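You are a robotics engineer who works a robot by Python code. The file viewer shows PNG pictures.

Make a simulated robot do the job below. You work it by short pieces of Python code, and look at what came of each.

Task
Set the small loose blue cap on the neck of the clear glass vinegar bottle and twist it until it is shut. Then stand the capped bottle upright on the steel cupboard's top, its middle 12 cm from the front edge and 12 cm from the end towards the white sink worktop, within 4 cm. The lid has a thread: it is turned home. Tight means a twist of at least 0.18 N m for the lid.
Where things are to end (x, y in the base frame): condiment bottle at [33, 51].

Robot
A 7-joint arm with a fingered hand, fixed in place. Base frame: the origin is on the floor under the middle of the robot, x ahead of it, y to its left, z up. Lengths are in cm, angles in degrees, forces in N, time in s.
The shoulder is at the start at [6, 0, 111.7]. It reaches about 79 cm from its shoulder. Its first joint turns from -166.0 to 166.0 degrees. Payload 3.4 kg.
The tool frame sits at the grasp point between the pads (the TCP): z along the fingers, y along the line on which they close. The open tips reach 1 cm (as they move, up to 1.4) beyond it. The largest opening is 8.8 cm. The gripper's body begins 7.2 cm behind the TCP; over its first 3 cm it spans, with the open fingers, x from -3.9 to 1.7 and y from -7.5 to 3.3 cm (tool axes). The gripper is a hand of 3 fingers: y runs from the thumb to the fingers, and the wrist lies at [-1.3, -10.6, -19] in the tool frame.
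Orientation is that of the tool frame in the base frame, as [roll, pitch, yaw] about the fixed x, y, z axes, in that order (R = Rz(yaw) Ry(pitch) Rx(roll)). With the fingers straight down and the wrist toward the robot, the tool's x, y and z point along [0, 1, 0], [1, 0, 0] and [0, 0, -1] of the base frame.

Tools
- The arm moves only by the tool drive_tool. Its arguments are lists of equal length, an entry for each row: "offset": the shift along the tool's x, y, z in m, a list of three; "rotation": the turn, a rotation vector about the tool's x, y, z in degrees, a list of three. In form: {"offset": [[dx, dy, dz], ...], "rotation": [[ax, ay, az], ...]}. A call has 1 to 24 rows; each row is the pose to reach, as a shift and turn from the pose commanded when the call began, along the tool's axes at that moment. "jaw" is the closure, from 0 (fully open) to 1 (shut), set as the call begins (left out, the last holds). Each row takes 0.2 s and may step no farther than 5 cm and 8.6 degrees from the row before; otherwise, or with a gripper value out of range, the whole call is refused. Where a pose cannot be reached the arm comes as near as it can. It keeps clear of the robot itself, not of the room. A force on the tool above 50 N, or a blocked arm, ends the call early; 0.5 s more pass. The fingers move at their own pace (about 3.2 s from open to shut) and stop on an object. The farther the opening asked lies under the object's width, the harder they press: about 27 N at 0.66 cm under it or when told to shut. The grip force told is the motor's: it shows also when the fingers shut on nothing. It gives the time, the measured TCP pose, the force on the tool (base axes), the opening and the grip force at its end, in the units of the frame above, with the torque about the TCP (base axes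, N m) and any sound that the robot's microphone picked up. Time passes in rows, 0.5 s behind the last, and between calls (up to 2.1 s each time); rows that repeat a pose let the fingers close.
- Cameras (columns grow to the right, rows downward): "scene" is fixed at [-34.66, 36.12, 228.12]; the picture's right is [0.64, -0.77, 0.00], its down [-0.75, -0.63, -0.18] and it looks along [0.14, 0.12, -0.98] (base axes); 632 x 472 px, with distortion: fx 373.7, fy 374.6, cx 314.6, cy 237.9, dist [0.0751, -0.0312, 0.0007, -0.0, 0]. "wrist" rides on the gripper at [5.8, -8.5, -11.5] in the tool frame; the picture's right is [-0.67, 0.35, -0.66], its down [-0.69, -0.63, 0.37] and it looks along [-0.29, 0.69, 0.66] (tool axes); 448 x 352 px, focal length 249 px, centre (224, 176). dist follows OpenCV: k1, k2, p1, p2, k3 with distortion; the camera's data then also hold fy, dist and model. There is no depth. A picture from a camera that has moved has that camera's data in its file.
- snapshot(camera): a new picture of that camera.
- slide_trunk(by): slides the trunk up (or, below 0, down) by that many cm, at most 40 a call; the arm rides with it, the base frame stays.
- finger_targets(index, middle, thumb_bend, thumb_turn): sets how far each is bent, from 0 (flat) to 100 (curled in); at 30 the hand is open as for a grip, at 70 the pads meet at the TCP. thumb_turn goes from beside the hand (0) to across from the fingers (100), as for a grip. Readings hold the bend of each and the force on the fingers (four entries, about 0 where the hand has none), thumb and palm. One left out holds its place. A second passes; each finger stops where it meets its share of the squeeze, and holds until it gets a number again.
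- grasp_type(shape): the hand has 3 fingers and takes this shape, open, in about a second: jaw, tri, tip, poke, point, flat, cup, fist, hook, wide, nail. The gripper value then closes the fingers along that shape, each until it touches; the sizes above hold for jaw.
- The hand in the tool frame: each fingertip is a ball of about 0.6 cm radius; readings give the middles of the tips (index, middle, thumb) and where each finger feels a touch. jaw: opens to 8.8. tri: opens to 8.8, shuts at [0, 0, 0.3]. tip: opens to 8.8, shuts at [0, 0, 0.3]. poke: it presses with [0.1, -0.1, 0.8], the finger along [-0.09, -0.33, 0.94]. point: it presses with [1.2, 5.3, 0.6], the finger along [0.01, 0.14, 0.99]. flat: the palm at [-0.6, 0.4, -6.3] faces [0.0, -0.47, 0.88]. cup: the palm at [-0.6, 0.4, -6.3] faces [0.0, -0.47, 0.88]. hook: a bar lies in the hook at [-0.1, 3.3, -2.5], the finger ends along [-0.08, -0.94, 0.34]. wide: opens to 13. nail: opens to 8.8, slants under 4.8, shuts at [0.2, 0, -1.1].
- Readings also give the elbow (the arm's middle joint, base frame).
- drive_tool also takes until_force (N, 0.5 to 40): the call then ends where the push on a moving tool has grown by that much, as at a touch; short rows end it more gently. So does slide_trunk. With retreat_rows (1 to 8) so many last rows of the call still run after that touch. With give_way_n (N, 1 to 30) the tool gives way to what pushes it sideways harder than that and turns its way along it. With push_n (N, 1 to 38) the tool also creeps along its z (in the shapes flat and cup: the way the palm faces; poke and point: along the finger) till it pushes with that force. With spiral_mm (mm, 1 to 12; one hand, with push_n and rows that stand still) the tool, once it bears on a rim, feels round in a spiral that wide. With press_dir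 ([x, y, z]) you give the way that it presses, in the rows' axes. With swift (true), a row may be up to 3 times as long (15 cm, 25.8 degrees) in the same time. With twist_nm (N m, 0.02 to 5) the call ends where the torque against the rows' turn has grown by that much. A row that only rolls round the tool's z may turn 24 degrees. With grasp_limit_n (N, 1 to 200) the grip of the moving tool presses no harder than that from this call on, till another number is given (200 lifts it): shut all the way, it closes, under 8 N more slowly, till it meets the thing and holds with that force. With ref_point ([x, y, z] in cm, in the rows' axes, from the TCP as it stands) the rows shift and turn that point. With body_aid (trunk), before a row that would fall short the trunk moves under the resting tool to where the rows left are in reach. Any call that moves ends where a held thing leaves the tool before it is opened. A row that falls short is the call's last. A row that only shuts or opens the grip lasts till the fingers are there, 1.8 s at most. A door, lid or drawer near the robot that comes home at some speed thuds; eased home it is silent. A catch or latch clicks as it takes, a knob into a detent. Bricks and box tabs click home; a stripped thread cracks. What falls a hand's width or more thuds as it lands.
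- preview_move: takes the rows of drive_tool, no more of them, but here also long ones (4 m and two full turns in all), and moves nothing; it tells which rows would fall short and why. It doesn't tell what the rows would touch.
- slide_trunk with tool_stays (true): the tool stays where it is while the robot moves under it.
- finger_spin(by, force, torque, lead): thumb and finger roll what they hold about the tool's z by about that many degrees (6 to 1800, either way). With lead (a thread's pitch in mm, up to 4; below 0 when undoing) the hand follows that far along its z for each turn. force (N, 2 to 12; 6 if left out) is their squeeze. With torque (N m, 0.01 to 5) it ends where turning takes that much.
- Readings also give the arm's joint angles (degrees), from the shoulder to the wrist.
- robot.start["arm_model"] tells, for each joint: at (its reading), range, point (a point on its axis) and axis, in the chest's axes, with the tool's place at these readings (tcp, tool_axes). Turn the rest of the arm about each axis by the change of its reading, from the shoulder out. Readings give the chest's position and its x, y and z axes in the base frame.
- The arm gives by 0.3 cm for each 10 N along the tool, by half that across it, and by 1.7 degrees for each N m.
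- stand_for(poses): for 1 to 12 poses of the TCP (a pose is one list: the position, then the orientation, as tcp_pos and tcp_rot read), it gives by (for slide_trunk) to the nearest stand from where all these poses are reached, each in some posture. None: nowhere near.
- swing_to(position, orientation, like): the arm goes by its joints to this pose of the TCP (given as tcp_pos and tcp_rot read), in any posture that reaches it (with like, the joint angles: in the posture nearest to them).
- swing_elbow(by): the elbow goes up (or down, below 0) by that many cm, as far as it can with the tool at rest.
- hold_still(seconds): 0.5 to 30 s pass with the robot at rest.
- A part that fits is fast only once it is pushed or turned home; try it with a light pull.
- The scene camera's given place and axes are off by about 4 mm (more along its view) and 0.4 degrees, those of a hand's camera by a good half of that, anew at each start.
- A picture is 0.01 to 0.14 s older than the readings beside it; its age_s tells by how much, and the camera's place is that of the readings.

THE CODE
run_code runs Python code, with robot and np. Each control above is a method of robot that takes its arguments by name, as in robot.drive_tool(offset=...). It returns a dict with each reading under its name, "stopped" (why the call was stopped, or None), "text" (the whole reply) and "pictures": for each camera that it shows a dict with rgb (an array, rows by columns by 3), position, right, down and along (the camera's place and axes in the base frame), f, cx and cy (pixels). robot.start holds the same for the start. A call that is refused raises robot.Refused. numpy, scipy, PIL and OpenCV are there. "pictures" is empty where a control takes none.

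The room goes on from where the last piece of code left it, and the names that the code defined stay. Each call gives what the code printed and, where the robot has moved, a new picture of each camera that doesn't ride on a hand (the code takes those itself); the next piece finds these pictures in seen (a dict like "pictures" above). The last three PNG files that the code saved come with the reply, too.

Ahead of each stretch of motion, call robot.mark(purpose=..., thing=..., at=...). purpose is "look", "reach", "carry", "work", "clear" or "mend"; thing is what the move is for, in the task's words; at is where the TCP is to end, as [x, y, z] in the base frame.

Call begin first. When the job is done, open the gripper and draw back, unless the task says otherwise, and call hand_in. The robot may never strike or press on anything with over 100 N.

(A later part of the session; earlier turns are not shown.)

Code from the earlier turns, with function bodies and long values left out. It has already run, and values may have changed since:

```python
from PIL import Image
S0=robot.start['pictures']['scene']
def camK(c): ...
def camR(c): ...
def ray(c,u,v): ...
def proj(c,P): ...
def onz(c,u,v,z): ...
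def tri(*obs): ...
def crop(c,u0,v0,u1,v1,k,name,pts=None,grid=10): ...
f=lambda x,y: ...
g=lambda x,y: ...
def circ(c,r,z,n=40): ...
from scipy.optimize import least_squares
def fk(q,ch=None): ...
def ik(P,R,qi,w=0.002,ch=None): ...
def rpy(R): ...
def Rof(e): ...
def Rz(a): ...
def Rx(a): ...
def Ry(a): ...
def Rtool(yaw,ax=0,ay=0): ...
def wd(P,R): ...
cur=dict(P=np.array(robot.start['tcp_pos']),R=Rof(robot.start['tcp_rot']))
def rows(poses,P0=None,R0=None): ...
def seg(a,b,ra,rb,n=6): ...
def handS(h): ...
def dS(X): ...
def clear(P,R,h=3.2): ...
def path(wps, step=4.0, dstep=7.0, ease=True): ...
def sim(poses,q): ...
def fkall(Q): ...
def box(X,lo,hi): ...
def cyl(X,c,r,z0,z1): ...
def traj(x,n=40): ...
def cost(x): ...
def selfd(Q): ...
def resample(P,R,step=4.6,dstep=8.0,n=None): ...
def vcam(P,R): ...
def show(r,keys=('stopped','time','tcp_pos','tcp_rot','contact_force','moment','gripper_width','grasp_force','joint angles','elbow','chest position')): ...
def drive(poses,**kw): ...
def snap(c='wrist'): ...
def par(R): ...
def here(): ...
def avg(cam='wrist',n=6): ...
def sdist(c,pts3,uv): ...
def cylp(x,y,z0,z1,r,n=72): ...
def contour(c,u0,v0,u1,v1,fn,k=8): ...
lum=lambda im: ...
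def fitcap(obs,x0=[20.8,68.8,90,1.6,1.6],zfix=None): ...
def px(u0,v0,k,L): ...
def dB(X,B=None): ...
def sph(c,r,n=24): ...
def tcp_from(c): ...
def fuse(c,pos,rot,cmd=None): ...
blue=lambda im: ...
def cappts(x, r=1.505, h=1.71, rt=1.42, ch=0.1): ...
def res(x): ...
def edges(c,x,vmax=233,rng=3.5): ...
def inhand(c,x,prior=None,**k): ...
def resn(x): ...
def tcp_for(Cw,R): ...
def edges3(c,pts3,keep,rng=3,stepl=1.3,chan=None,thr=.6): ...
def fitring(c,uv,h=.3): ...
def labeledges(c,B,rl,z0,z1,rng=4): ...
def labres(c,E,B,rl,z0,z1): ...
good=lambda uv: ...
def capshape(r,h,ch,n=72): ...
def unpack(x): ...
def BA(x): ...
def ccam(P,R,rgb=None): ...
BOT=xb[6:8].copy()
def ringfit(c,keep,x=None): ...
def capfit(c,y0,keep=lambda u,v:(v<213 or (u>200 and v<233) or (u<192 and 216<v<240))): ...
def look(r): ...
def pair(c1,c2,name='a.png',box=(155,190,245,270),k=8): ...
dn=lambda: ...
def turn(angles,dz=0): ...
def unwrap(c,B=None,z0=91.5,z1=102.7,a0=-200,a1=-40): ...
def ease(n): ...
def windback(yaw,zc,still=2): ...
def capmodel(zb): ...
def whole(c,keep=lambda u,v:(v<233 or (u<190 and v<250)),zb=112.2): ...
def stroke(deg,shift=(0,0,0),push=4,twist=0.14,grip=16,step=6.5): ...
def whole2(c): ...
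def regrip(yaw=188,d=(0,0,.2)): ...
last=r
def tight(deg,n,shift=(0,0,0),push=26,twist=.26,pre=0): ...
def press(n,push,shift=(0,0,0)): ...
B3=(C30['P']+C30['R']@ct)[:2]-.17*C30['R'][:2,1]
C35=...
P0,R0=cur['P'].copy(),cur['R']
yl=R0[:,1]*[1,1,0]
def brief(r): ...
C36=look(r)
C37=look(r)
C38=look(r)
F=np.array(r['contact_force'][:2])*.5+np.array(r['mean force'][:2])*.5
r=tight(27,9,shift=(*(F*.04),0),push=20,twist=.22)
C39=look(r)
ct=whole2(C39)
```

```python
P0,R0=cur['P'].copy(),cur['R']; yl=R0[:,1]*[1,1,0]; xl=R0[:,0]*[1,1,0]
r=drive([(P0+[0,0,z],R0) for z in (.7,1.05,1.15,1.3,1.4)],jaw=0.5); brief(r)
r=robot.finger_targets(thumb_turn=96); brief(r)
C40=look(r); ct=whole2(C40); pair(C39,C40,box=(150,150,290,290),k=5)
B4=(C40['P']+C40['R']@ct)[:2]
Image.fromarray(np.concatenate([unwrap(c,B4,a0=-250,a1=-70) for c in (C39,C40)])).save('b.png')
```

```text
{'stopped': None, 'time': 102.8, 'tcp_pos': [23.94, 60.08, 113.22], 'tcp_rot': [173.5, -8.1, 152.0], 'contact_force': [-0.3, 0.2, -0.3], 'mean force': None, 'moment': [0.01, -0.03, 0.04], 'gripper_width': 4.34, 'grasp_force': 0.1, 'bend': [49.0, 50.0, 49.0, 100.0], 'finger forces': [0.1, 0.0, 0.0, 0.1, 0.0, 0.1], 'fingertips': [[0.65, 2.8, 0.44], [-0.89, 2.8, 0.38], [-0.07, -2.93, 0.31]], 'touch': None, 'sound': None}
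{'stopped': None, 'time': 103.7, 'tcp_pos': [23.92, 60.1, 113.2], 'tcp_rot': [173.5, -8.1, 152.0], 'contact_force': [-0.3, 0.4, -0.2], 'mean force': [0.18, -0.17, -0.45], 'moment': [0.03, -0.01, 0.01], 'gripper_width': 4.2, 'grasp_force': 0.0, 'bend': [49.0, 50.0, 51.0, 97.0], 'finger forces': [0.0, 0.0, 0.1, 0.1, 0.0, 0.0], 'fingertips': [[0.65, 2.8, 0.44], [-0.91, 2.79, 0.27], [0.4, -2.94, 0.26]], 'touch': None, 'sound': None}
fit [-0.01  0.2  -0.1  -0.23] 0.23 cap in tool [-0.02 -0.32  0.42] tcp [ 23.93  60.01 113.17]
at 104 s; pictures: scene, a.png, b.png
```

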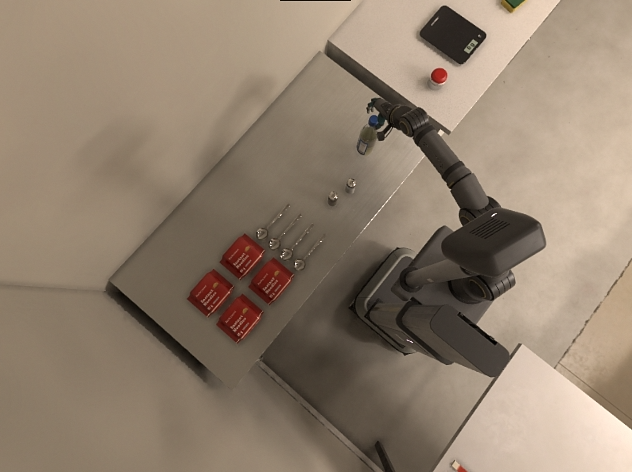

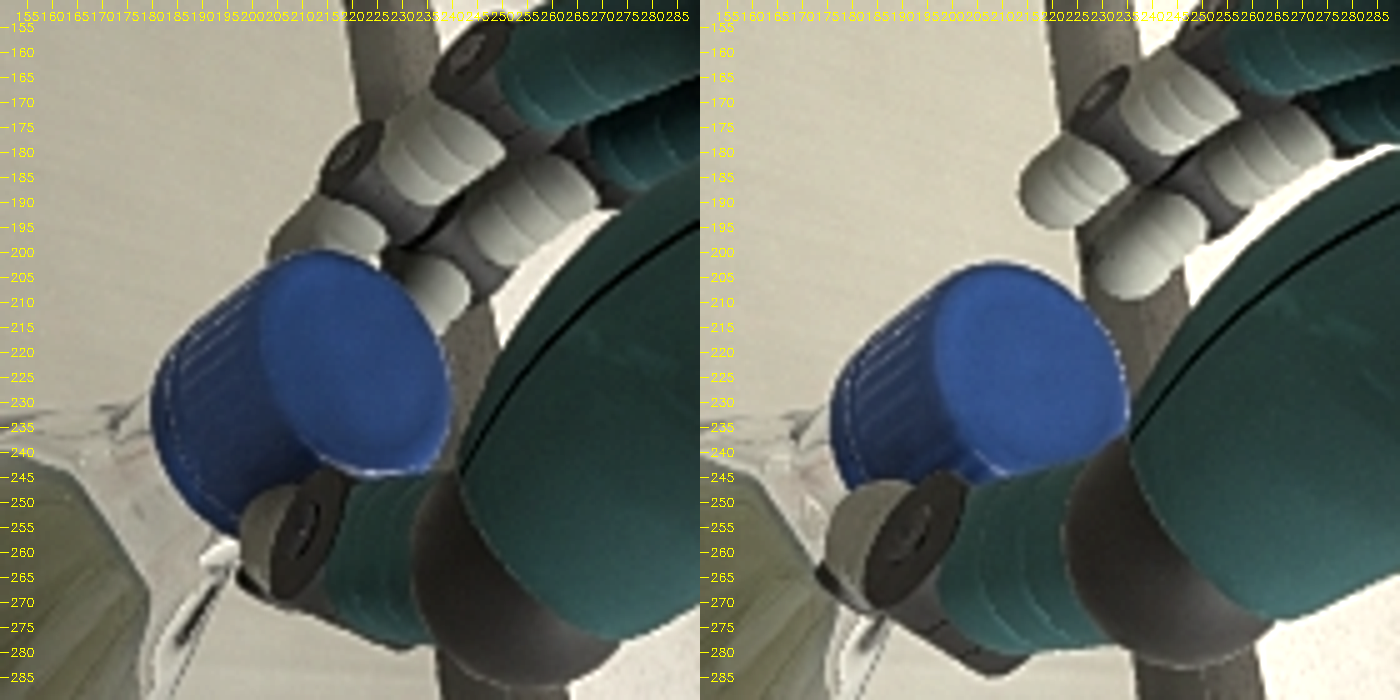

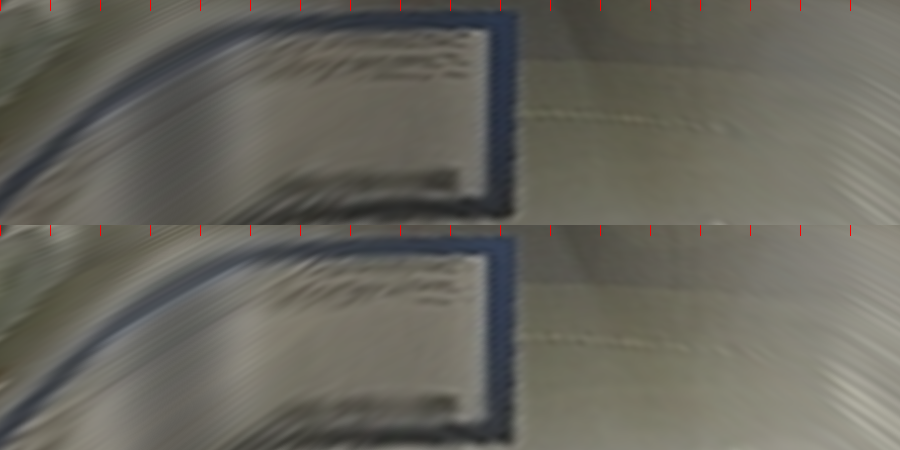

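```python
r=robot.finger_targets(index=76,middle=76,thumb_bend=72); brief(r)
C41=look(r); ct=whole2(C41); pair(C40,C41,box=(150,150,290,290),k=5)
```

```text
{'stopped': None, 'time': 104.9, 'tcp_pos': [23.99, 60.03, 113.3], 'tcp_rot': [174.0, -8.3, 151.9], 'contact_force': [-1.2, 0.0, 1.7], 'mean force': [-0.49, -0.45, 0.38], 'moment': [-0.25, 0.15, -0.02], 'gripper_width': 2.02, 'grasp_force': 20.6, 'bend': [65.0, 64.0, 70.0, 100.0], 'finger forces': [7.8, 12.5, 0.0, 0.0, 21.7, 0.1], 'fingertips': [[0.8, 1.18, 0.33], [-0.95, 1.36, 0.21], [0.04, -2.14, 0.52]], 'touch': [[0.55, 1.01, 0.19], [-0.82, 1.1, 0.07], [-0.07, -1.88, 0.52]], 'sound': None}
fit [ 0.36  0.05 -0.1  -0.19] 0.37 cap in tool [-0.36 -0.19  0.42] tcp [ 23.95  59.91 113.25]
at 105 s; pictures: scene, a.png
```

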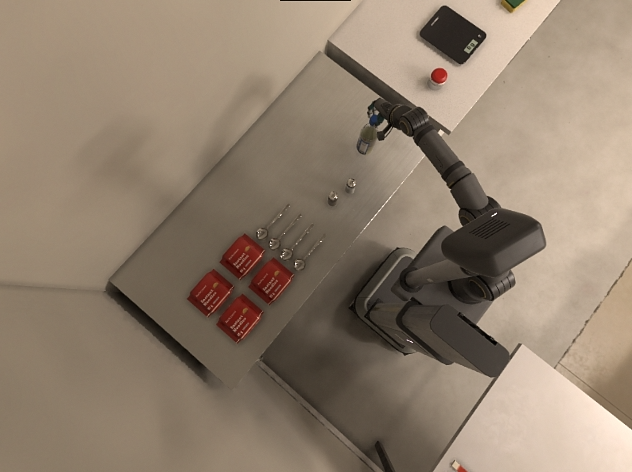

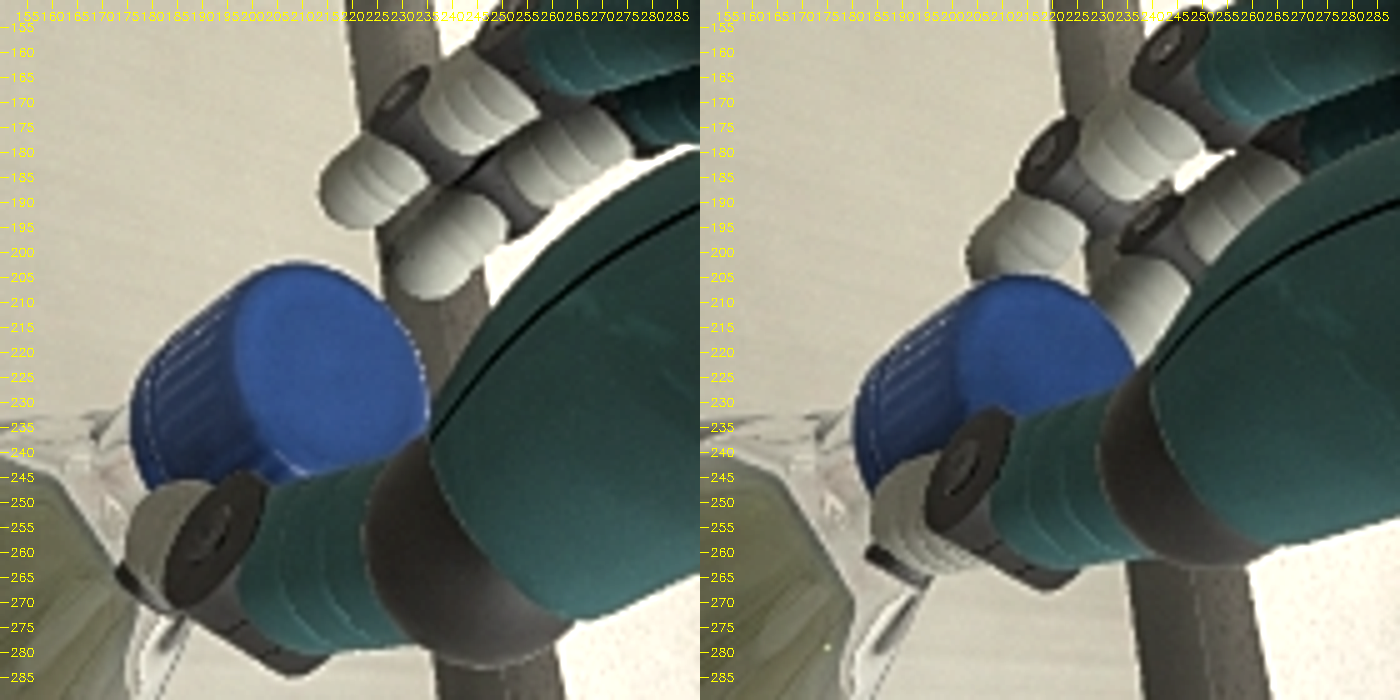

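```python
def cop(r,B,F=None):
    F=np.array(r['contact_force'] if F is None else F); rr=(np.array(r['tcp_pos'])-np.r_[B,90])/100
    M=np.cross(rr,-F)-np.array(r['moment']); return np.array([M[1],-M[0]])/(F[2]+7)*100
B4t=B4-.17*C40['R'][:2,1]
P0,R0=cur['P'].copy(),cur['R']
r=drive([(P0+[-.3,.2,0],R0)]); brief(r)
r=press(6,20); brief(r); print('cop',cop(r,B4t))
C42=look(r); ct=whole2(C42); pair(C41,C42,box=(150,150,290,290),k=5)
```

```text
{'stopped': None, 'time': 105.7, 'tcp_pos': [23.68, 60.09, 113.28], 'tcp_rot': [174.0, -8.2, 151.9], 'contact_force': [0.2, 0.6, 3.8], 'mean force': None, 'moment': [-0.29, 0.18, -0.05], 'gripper_width': 2.03, 'grasp_force': 21.5, 'bend': [65.0, 64.0, 70.0, 100.0], 'finger forces': [8.4, 13.1, 0.0, 0.0, 22.0, 0.0], 'fingertips': [[0.68, 1.27, 0.26], [-0.95, 1.36, 0.21], [-0.05, -2.24, 0.58]], 'touch': [[0.54, 1.0, 0.12], [-0.94, 1.08, 0.1], [-0.21, -1.93, 0.49]], 'sound': None}
{'stopped': None, 'time': 107.2, 'tcp_pos': [23.7, 60.1, 113.2], 'tcp_rot': [173.4, -8.3, 151.9], 'contact_force': [0.2, 0.9, 19.0], 'mean force': [-0.17, 0.68, 13.8], 'moment': [-0.31, 0.19, -0.03], 'gripper_width': 2.0, 'grasp_force': 23.8, 'bend': [66.0, 64.0, 70.0, 100.0], 'finger forces': [9.4, 14.8, 0.0, 0.1, 23.3, 0.0], 'fingertips': [[0.66, 1.19, 0.21], [-0.95, 1.36, 0.21], [-0.05, -2.24, 0.58]], 'touch': [[0.62, 0.89, 0.25], [-0.89, 1.11, 0.09], [-0.16, -1.93, 0.6]], 'sound': None}
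cop [-0.9  -1.66]
fit [ 0.24  0.25 -0.1  -0.17] 0.41 cap in tool [-0.42 -0.1   0.3 ] tcp [ 23.72  60.08 113.15]
at 107 s; pictures: scene, a.png
```

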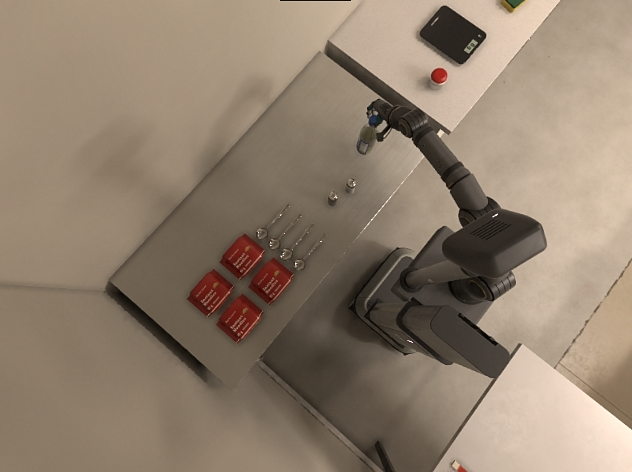

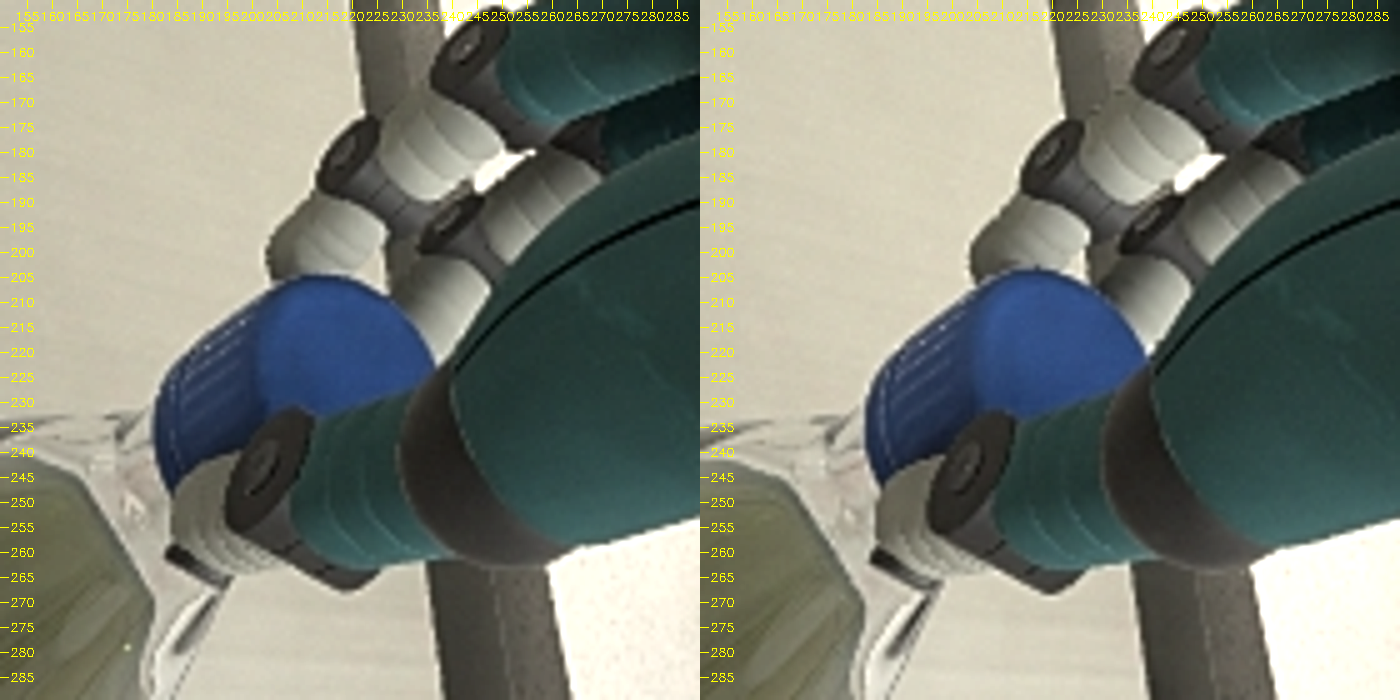

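```python
Cc=np.array([-.3,-.3,.3])
r=tight(18,6,shift=(.02,.08,0),push=21,twist=.23); print(r['text']); print('cop',cop(r,B4t))
C43=look(r); ct=whole2(C43); pair(C42,C43,box=(150,150,290,290),k=5)
Image.fromarray(np.concatenate([unwrap(c,B4,a0=-250,a1=-70) for c in (C40,C42,C43)])).save('b.png')
```

```text
time: 109.1
tcp_pos: [23.77, 60.09, 112.95]
tcp_rot: [173.4, -8.1, 134.1]
contact_force: [2.5, -0.2, 17.5]
moment: [-0.25, 0.07, 0.09]
gripper_width: 1.99
grasp_force: 19.3
shape: fingers
bend: [69.0, 64.0, 70.0, 100.0]
finger forces: [8.2, 11.6, 0.0, 0.0, 17.6, 0.0]
fingertips: [[0.7, 0.99, 0.2], [-0.98, 1.48, 0.1], [-0.42, -2.32, 0.52]]
touch: [[0.53, 0.83, 0.14], [-0.96, 1.1, 0.11], [-0.42, -1.89, 0.49]]
joint angles: [-86.2, 38.7, -17.1, 58.2, -8.5, 43.4, 40.0]
elbow: [8.28, 18.93, 129.99]
joints allow a turn about the tool's z of: [30.0, -70.0]
trunk travel left (down, up): [-59.0, 0.0]
chest position: [-0.14, 0.06, 111.61]
chest axes: [[1.0, 0.0, 0.0015], [0.0, 1.0, 0.0], [-0.0015, 0.0, 1.0]]
cop [-2.57 -0.51]
fit [ 0.1   0.   -0.1  -0.19] 0.36 cap in tool [-0.44 -0.3   0.01] tcp [ 23.78  60.12 112.88]
at 109 s; pictures: scene, a.png, b.png
```

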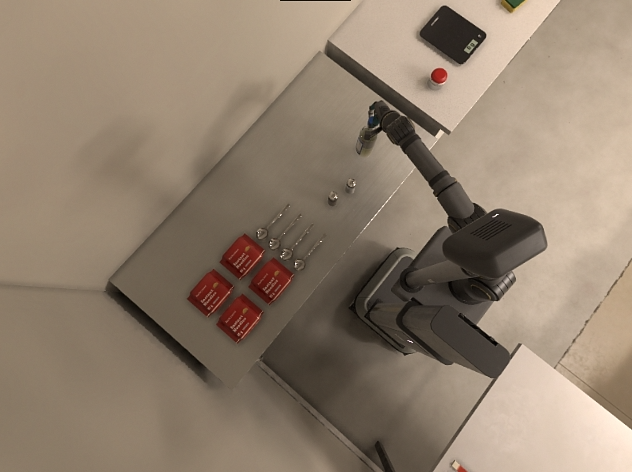

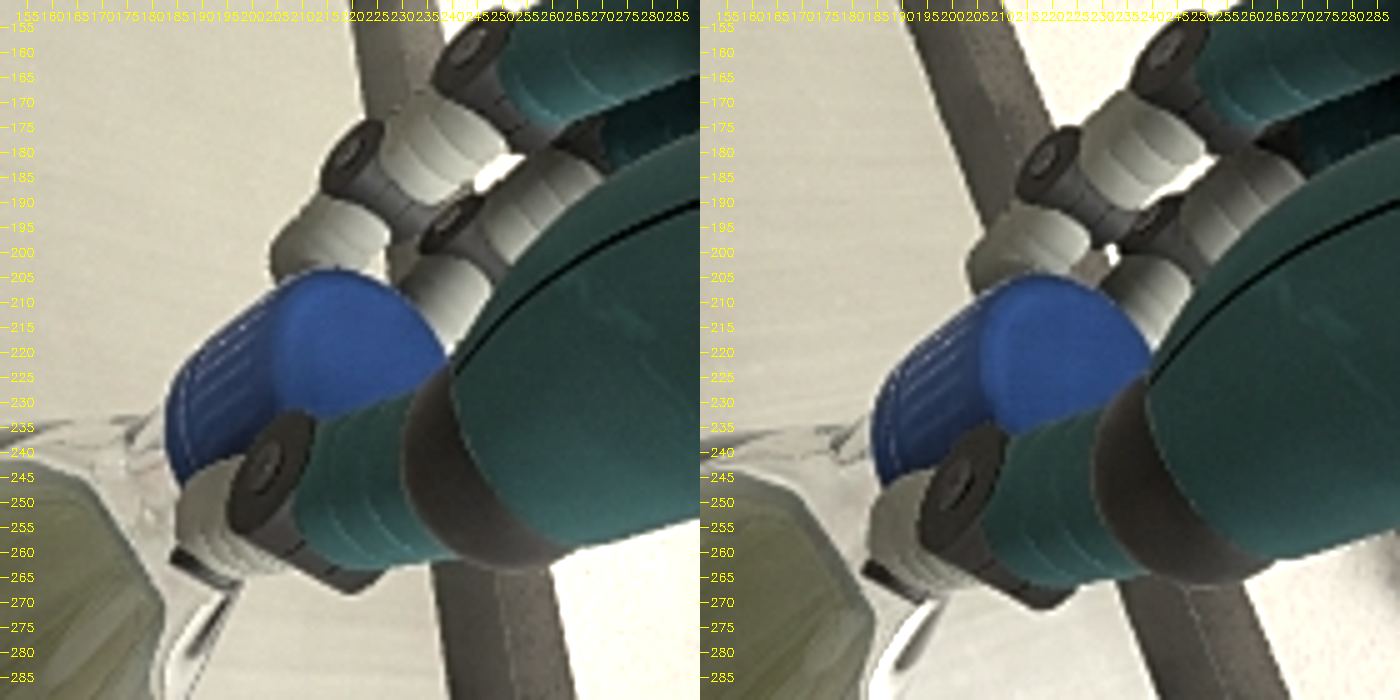

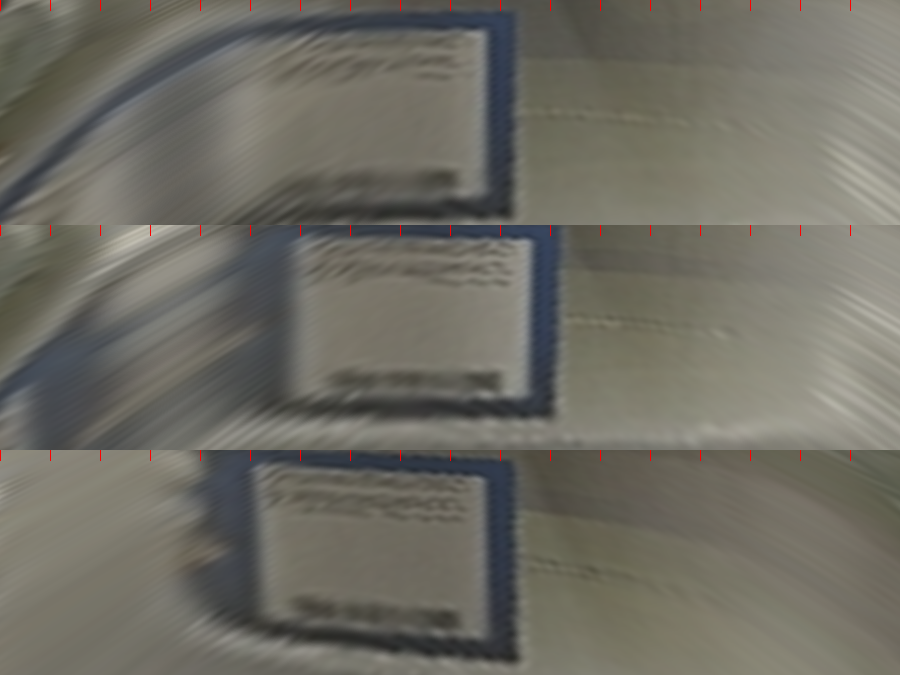

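```python
AXL,AYL=-3,25; Cc=np.array([-.12,-.38,.26]); Rn=Rtool(160,AXL,AYL)
B5=(C43['P']+C43['R']@ct)[:2]-.17*C43['R'][:2,1]+[.05,0]
Pt=np.r_[B5,112.92]-Rn@Cc; print(B5,Pt,[(y,float(round(wd(Pt,Rtool(y,AXL,AYL)),1))) for y in range(70,190,10)])
P0,R0=cur['P'].copy(),cur['R']; dP=Pt-C43['P']+[-.08,-.1,0]
a=par(R0); b=np.array([160,AXL,AYL])
ps=[(P0+[0,0,z],R0) for z in (.7,1.1,1.2)]+[(P0+[0,0,1.2]+dP*s_,Rtool(*(a+(b-a)*s_))) for s_ in ease(6)]
t=robot.preview_move(**rows(ps))['text']; print(t)
robot.mark(purpose='work',thing='small blue cap',at=Pt.round(1).tolist())
if t.startswith('every'):
    r=drive(ps,jaw=0.48); brief(r); print(r['shape'])
    C44=look(r); ct=whole2(C44); pair(C43,C44,box=(150,150,290,290),k=5); crop(C44,0,0,448,352,2,'b.png',grid=50);
```

```text
[23.8  59.48] [ 23.92  59.82 113.23] [(70, 58.0), (80, 55.8), (90, 54.0), (100, 52.5), (110, 51.5), (120, 51.0), (130, 51.0), (140, 51.5), (150, 52.6), (160, 54.1), (170, 56.0), (180, 58.2)]
every row is in reach
fingertips at the last pose, as now bent (base frame): [[23.6, 61.3, 113.6], [25.1, 60.4, 113.1], [21.6, 58.7, 113.7]]
{'stopped': None, 'time': 111.9, 'tcp_pos': [23.98, 59.91, 113.51], 'tcp_rot': [176.6, -25.1, 161.0], 'contact_force': [0.2, -0.4, 0.3], 'mean force': None, 'moment': [0.02, 0.03, 0.05], 'gripper_width': 4.58, 'grasp_force': 0.1, 'bend': [49.0, 49.0, 49.0, 100.0], 'finger forces': [0.0, 0.0, 0.1, 0.1, 0.0, 0.0], 'fingertips': [[0.62, 2.89, 0.33], [-0.91, 2.89, 0.32], [0.0, -3.05, 0.23]], 'touch': None, 'sound': None}
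jaw
fit [-0.61  0.47 -0.11 -0.  ] 0.73 cap in tool [ 0.48 -0.1   0.87] tcp [ 23.94  59.84 113.53]
at 112 s; pictures: scene, a.png, b.png
```

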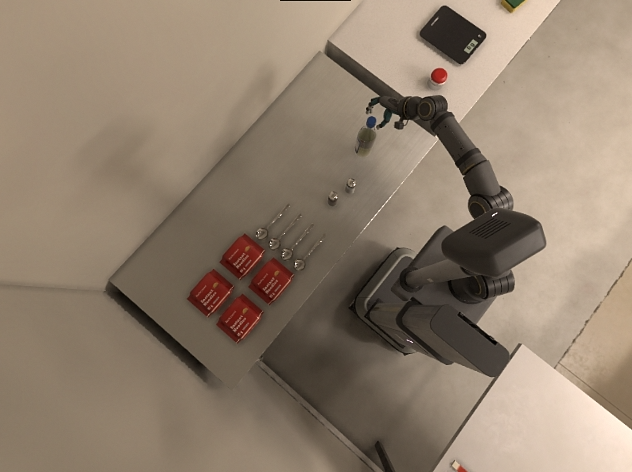

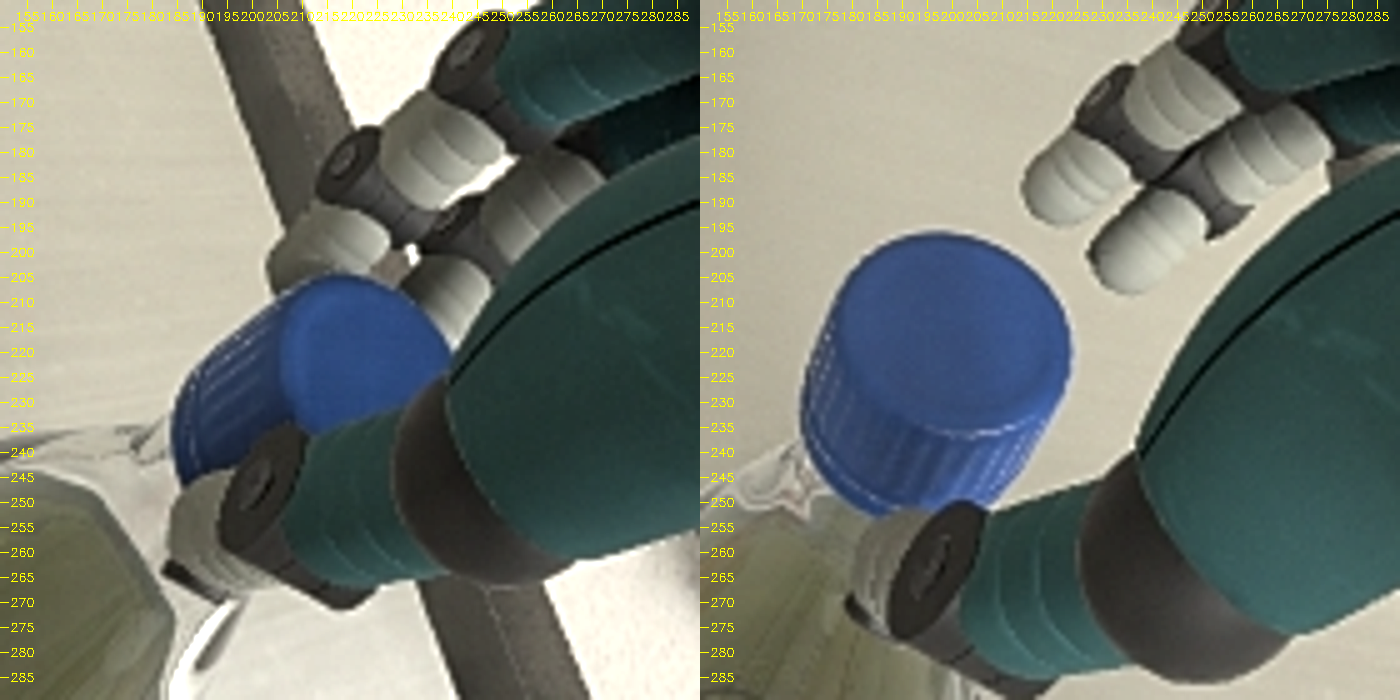

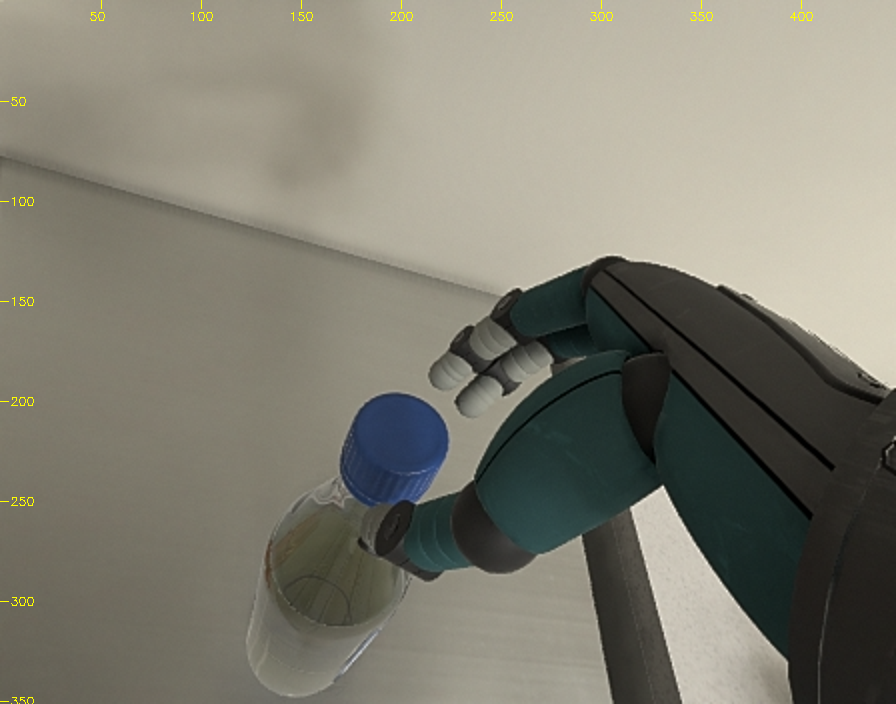

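```python
def whole2(c,d0=None,keep=None,quiet=False):
    keep=keep or (lambda u,v:(v<228 or (u<190 and v<243)) and not(222<u<238 and v<216))
    M=lambda y:capmodel(112.15+y[3])+y[:3]; best=None
    cc=(c['P']+c['R']@[-.1,-.2,.3])[:2]-BOT
    for o in ([(0,0),(.4,0),(-.4,0),(0,.4),(0,-.4),(-.7,.3)] if d0 is None else [None]):
        d=np.r_[cc+o if d0 is None else d0,-.1,-.19]
        try:
            for rng in (7,4,2):
                uv=edges3(c,M(d),keep,rng=rng,thr=1.5)
                r_=least_squares(lambda y:np.r_[sdist(c,M(d+y),uv),(d[2]+y[2]+.1)/.05,(d[3]+y[3]+.19)/.1],np.zeros(4),loss='soft_l1',f_scale=.5); d=d+r_.x
        except Exception: continue
        sc=(np.abs(r_.fun)<.4).sum()
        if best is None or sc>best[0]: best=(sc,d,np.std(r_.fun))
    sc,d,e=best
    ct=c['R'].T@(np.r_[BOT,113.05+d[3]]+d[:3]-c['P']); print('fit',d,sc,e.round(2),'cap in tool',ct,'tcp',c['P']); return ct
ct=whole2(C44); C45=look(last); ct=whole2(C45,keep=lambda u,v:v<244)
pair(C44,C45,box=(110,170,290,350),k=4)
Sx=snap('scene'); a=crop(S0,345,105,400,165,10,'b.png'); b=crop(Sx,345,105,400,165,10,'b.png'); Image.fromarray(np.concatenate([a,b],1)).save('b.png')
```

```text
fit [-0.71  0.63 -0.09 -0.17] 81 0.17 cap in tool [0.55 0.01 1.07] tcp [ 23.94  59.84 113.53]
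fit [-0.72  0.58 -0.07 -0.13] 89 0.27 cap in tool [ 0.57 -0.03  1.02] tcp [ 23.94  59.84 113.53]
at 112 s; pictures: a.png, b.png
```

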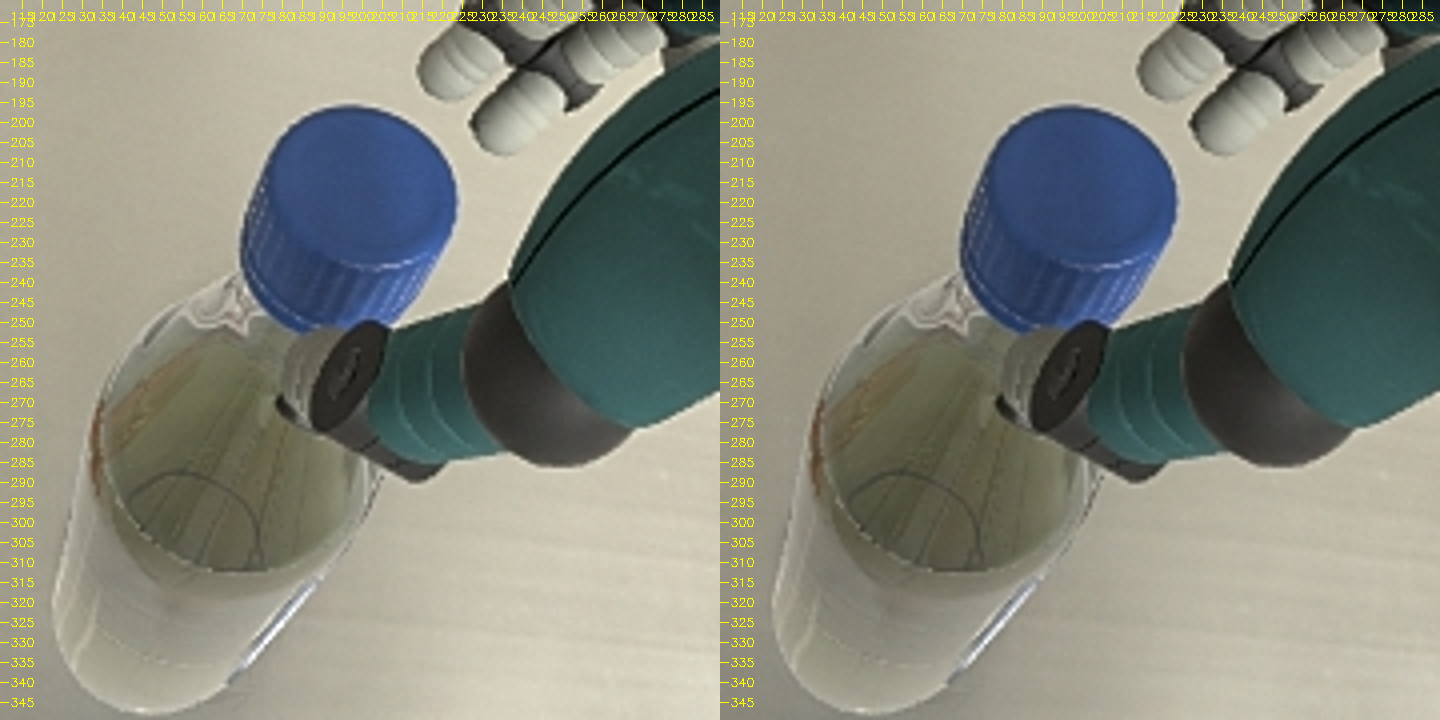

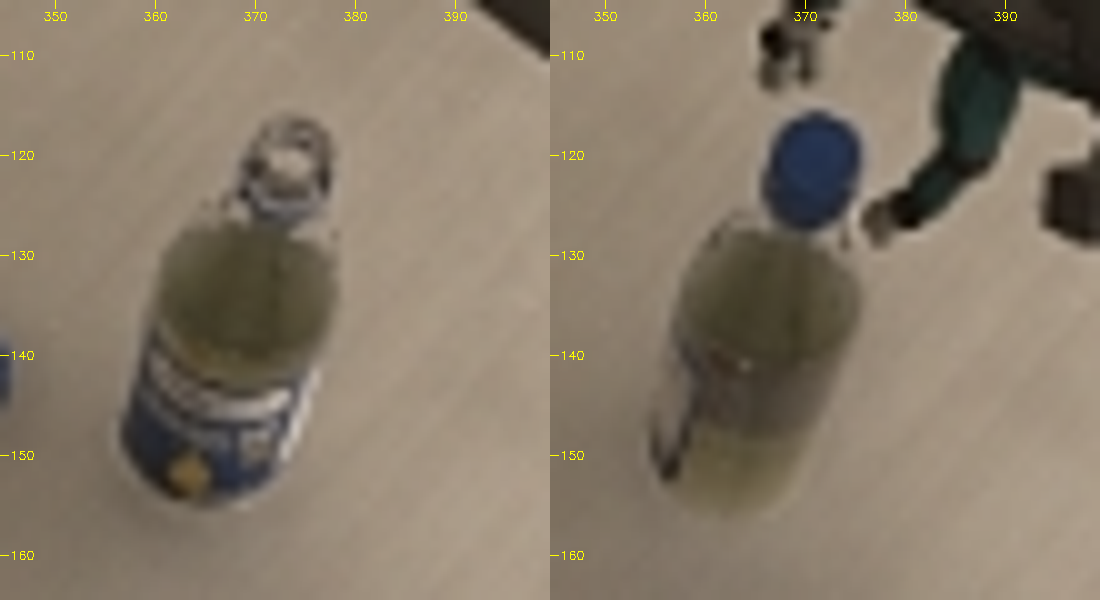

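```python
P0,R0=cur['P'].copy(),cur['R']; d=R0@(np.array([.56,-.01,1.05])-[-.24,-.2,.33])
r=drive([(P0+d*.5,R0),(P0+d,R0)]); C46=look(r); ct=whole2(C46)
B6=(C46['P']+C46['R']@ct)[:2]; B6t=B6-.17*R0[:2,1]
e=ct-[-.24,-.2,.33]
if np.linalg.norm(e)<.25:
    r=drive([(cur['P'],R0)]*3,jaw=1.0); brief(r); C47=look(r); whole2(C47)
    if r['grasp_force']>15:
        r=press(6,18); brief(r); print('cop',cop(r,B6t))
C48=look(r); ct=whole2(C48); pair(C46,C48,box=(150,150,290,290),k=5)
```

```text
fit [-0.8   0.52 -0.1  -0.19] 58 0.22 cap in tool [-0.25 -0.35  0.18] tcp [ 22.95  60.48 113.05]
{'stopped': None, 'time': 114.8, 'tcp_pos': [22.95, 60.53, 112.98], 'tcp_rot': [176.6, -25.1, 161.0], 'contact_force': [-0.3, 0.8, 0.1], 'mean force': [-0.15, 0.22, 0.4], 'moment': [-0.03, -0.01, 0.0], 'gripper_width': 2.0, 'grasp_force': 18.7, 'bend': [66.0, 64.0, 55.0, 100.0], 'finger forces': [11.0, 8.2, 0.0, 0.0, 16.4, 0.1], 'fingertips': [[0.42, 1.12, 0.26], [-0.98, 1.31, 0.28], [-0.06, -2.35, 0.18]], 'touch': [[0.27, 0.78, 0.2], [-0.85, 0.99, 0.26], [-0.11, -2.01, 0.2]], 'sound': None}
fit [-0.7   0.39 -0.09 -0.15] 47 0.28 cap in tool [-0.4  -0.44  0.05] tcp [ 22.91  60.5  113.05]
{'stopped': None, 'time': 116.2, 'tcp_pos': [22.96, 60.45, 112.72], 'tcp_rot': [176.0, -25.2, 161.2], 'contact_force': [-0.7, -0.3, 17.1], 'mean force': [-1.05, 0.88, 11.64], 'moment': [-0.08, 0.03, -0.03], 'gripper_width': 1.74, 'grasp_force': 26.9, 'bend': [66.0, 64.0, 55.0, 99.0], 'finger forces': [15.5, 12.4, 0.0, 0.0, 26.3, 0.1], 'fingertips': [[0.84, 0.96, 0.34], [-0.82, 1.35, 0.28], [0.31, -2.19, 0.16]], 'touch': [[0.65, 0.72, 0.18], [-0.69, 1.0, 0.35], [0.16, -1.88, 0.22]], 'sound': None}
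cop [0.57 0.3 ]
fit [-0.73  0.47 -0.09 -0.16] 51 0.26 cap in tool [-0.15 -0.36 -0.19] tcp [ 22.97  60.48 112.72]
at 116 s; pictures: scene, a.png
```

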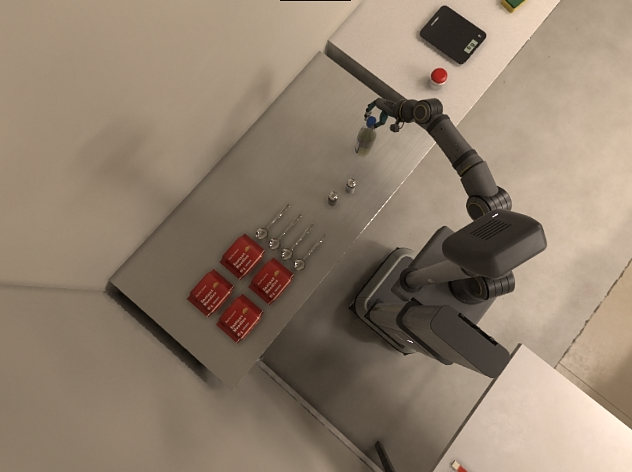

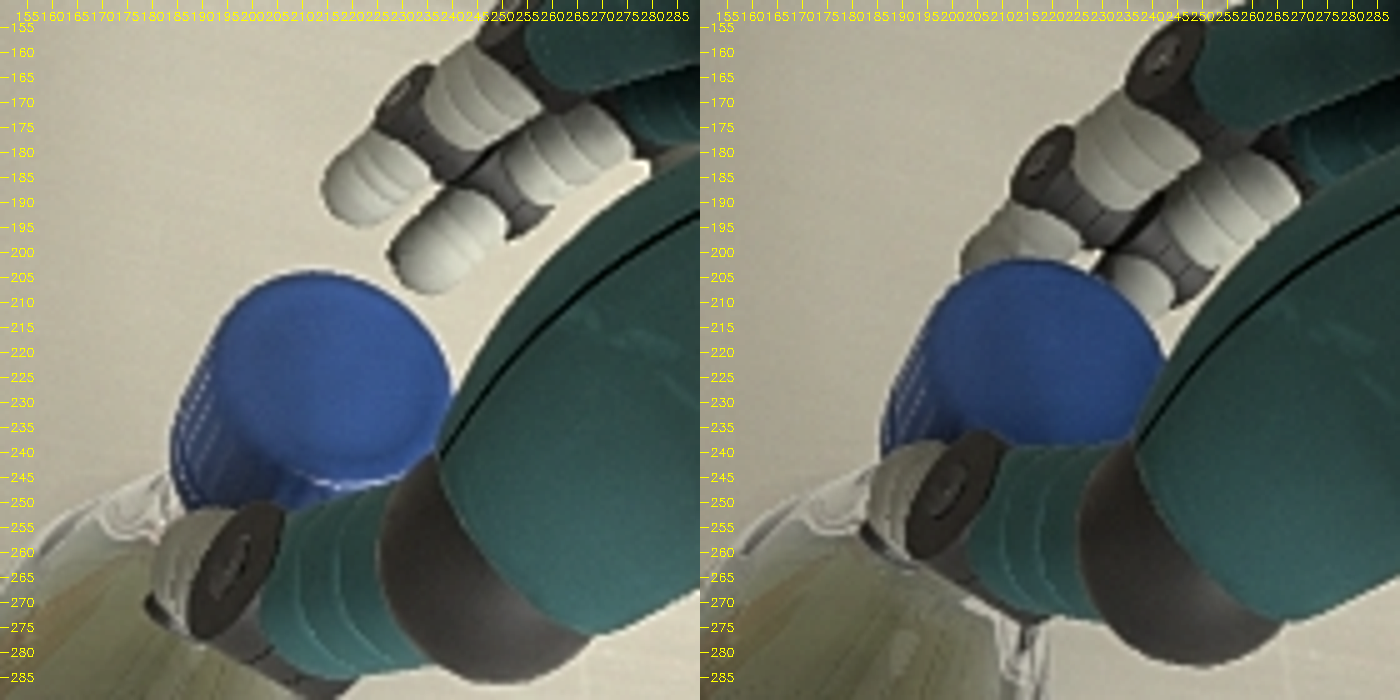

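```python
Cc=np.array([-.1,-.45,-.19]); S48=avg('scene',3)
r=tight(21,7,shift=(-.03,0,0),push=19,twist=.21); print(r['text']); print('cop',cop(r,B6t))
C49=look(r); ct=whole2(C49); pair(C48,C49,box=(110,150,290,350),k=4)
Image.fromarray(np.concatenate([unwrap(c,B6,a0=-200,a1=0) for c in (C46,C48,C49)])).save('b.png')
```

```text
time: 119.1
tcp_pos: [23.23, 60.33, 112.72]
tcp_rot: [176.3, -25.5, 140.5]
contact_force: [0.3, -0.4, 19.1]
moment: [-0.11, 0.04, 0.14]
gripper_width: 1.77
grasp_force: 27.2
shape: jaw
bend: [66.0, 62.0, 60.0, 100.0]
finger forces: [15.6, 13.3, 0.0, 0.0, 26.1, 0.0]
fingertips: [[0.84, 0.96, 0.34], [-0.77, 1.46, 0.3], [-0.07, -2.14, 0.2]]
touch: [[0.64, 0.92, 0.21], [-0.86, 1.19, 0.29], [-0.18, -1.79, 0.22]]
joint angles: [-70.2, 34.1, -0.7, 67.1, 11.1, 32.7, 22.1]
elbow: [11.91, 16.25, 131.39]
joints allow a turn about the tool's z of: [40.0, -70.0]
trunk travel left (down, up): [-59.0, 0.0]
chest position: [-0.17, -0.07, 111.74]
chest axes: [[1.0, 0.0, 0.0013], [0.0, 1.0, 0.0002], [-0.0013, -0.0002, 1.0]]
cop [-0.18  0.2 ]
fit [-0.38  0.44 -0.1  -0.17] 49 0.23 cap in tool [-0.34 -0.12 -0.18] tcp [ 23.18  60.38 112.77]
at 119 s; pictures: scene, a.png, b.png
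```

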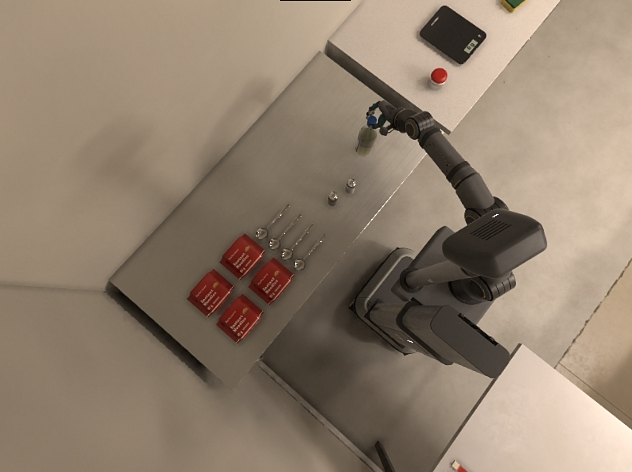

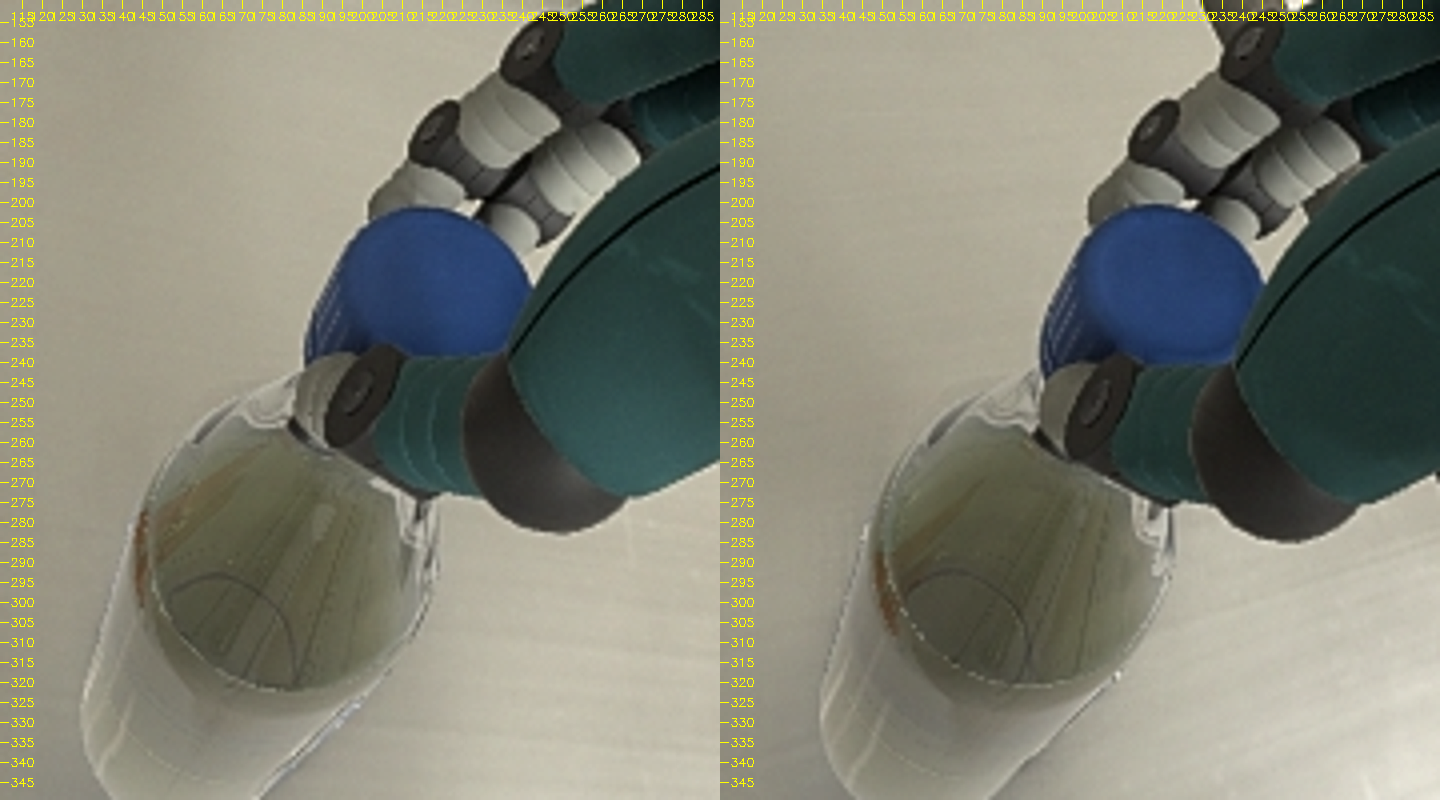

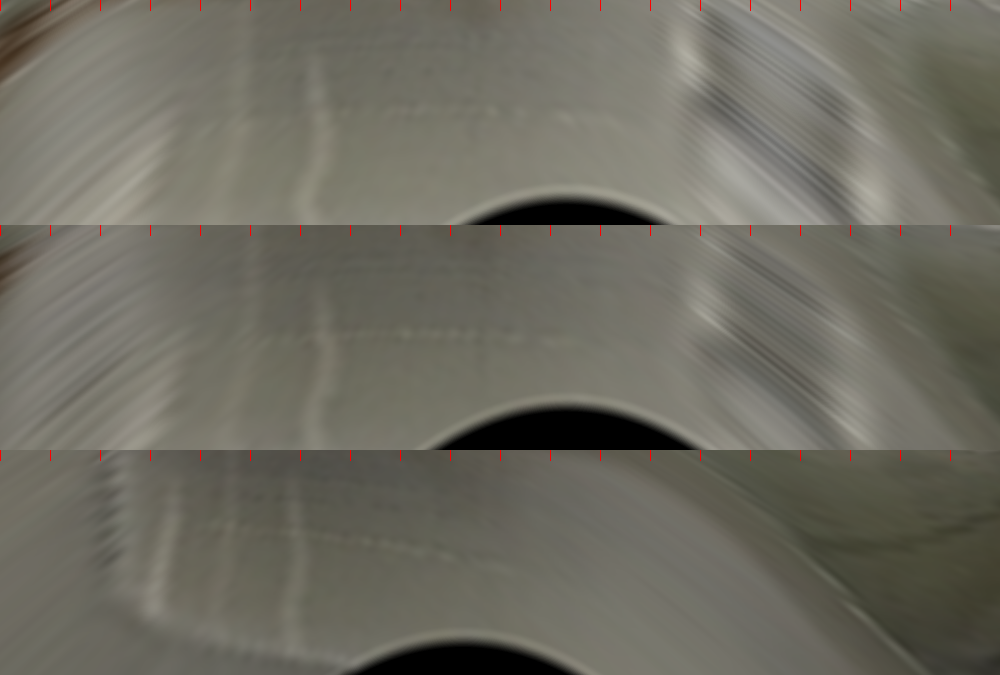

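```python
S49=avg('scene',3)
r=press(4,27); brief(r); B7t=(C49['P']+C49['R']@ct)[:2]-.17*C49['R'][:2,1]; print('cop',cop(r,B7t))
C50=look(r); ct=whole2(C50); pair(C49,C50,box=(150,150,290,290),k=5)
def spair(*S,box=(345,105,400,165)):
    Image.fromarray(np.concatenate([crop(s_,*box,10,'b.png') for s_ in S],1)).save('b.png')
spair(S48,S49)
```

```text
{'stopped': None, 'time': 120.1, 'tcp_pos': [23.14, 60.46, 112.68], 'tcp_rot': [176.0, -25.9, 140.7], 'contact_force': [-0.2, 1.7, 26.3], 'mean force': [0.34, 0.4, 22.85], 'moment': [-0.08, 0.03, 0.14], 'gripper_width': 1.77, 'grasp_force': 26.9, 'bend': [66.0, 62.0, 60.0, 100.0], 'finger forces': [16.1, 13.5, 0.0, 0.0, 26.6, 0.1], 'fingertips': [[0.83, 1.15, 0.27], [-0.77, 1.46, 0.3], [-0.07, -2.14, 0.2]], 'touch': [[0.57, 0.86, 0.25], [-0.61, 1.26, 0.22], [-0.1, -1.81, 0.22]], 'sound': None}
cop [-0.06 -0.96]
fit [-0.46  0.47 -0.09 -0.14] 41 0.38 cap in tool [-0.29 -0.13 -0.3 ] tcp [ 23.11  60.42 112.68]
at 120 s; pictures: scene, a.png, b.png
```

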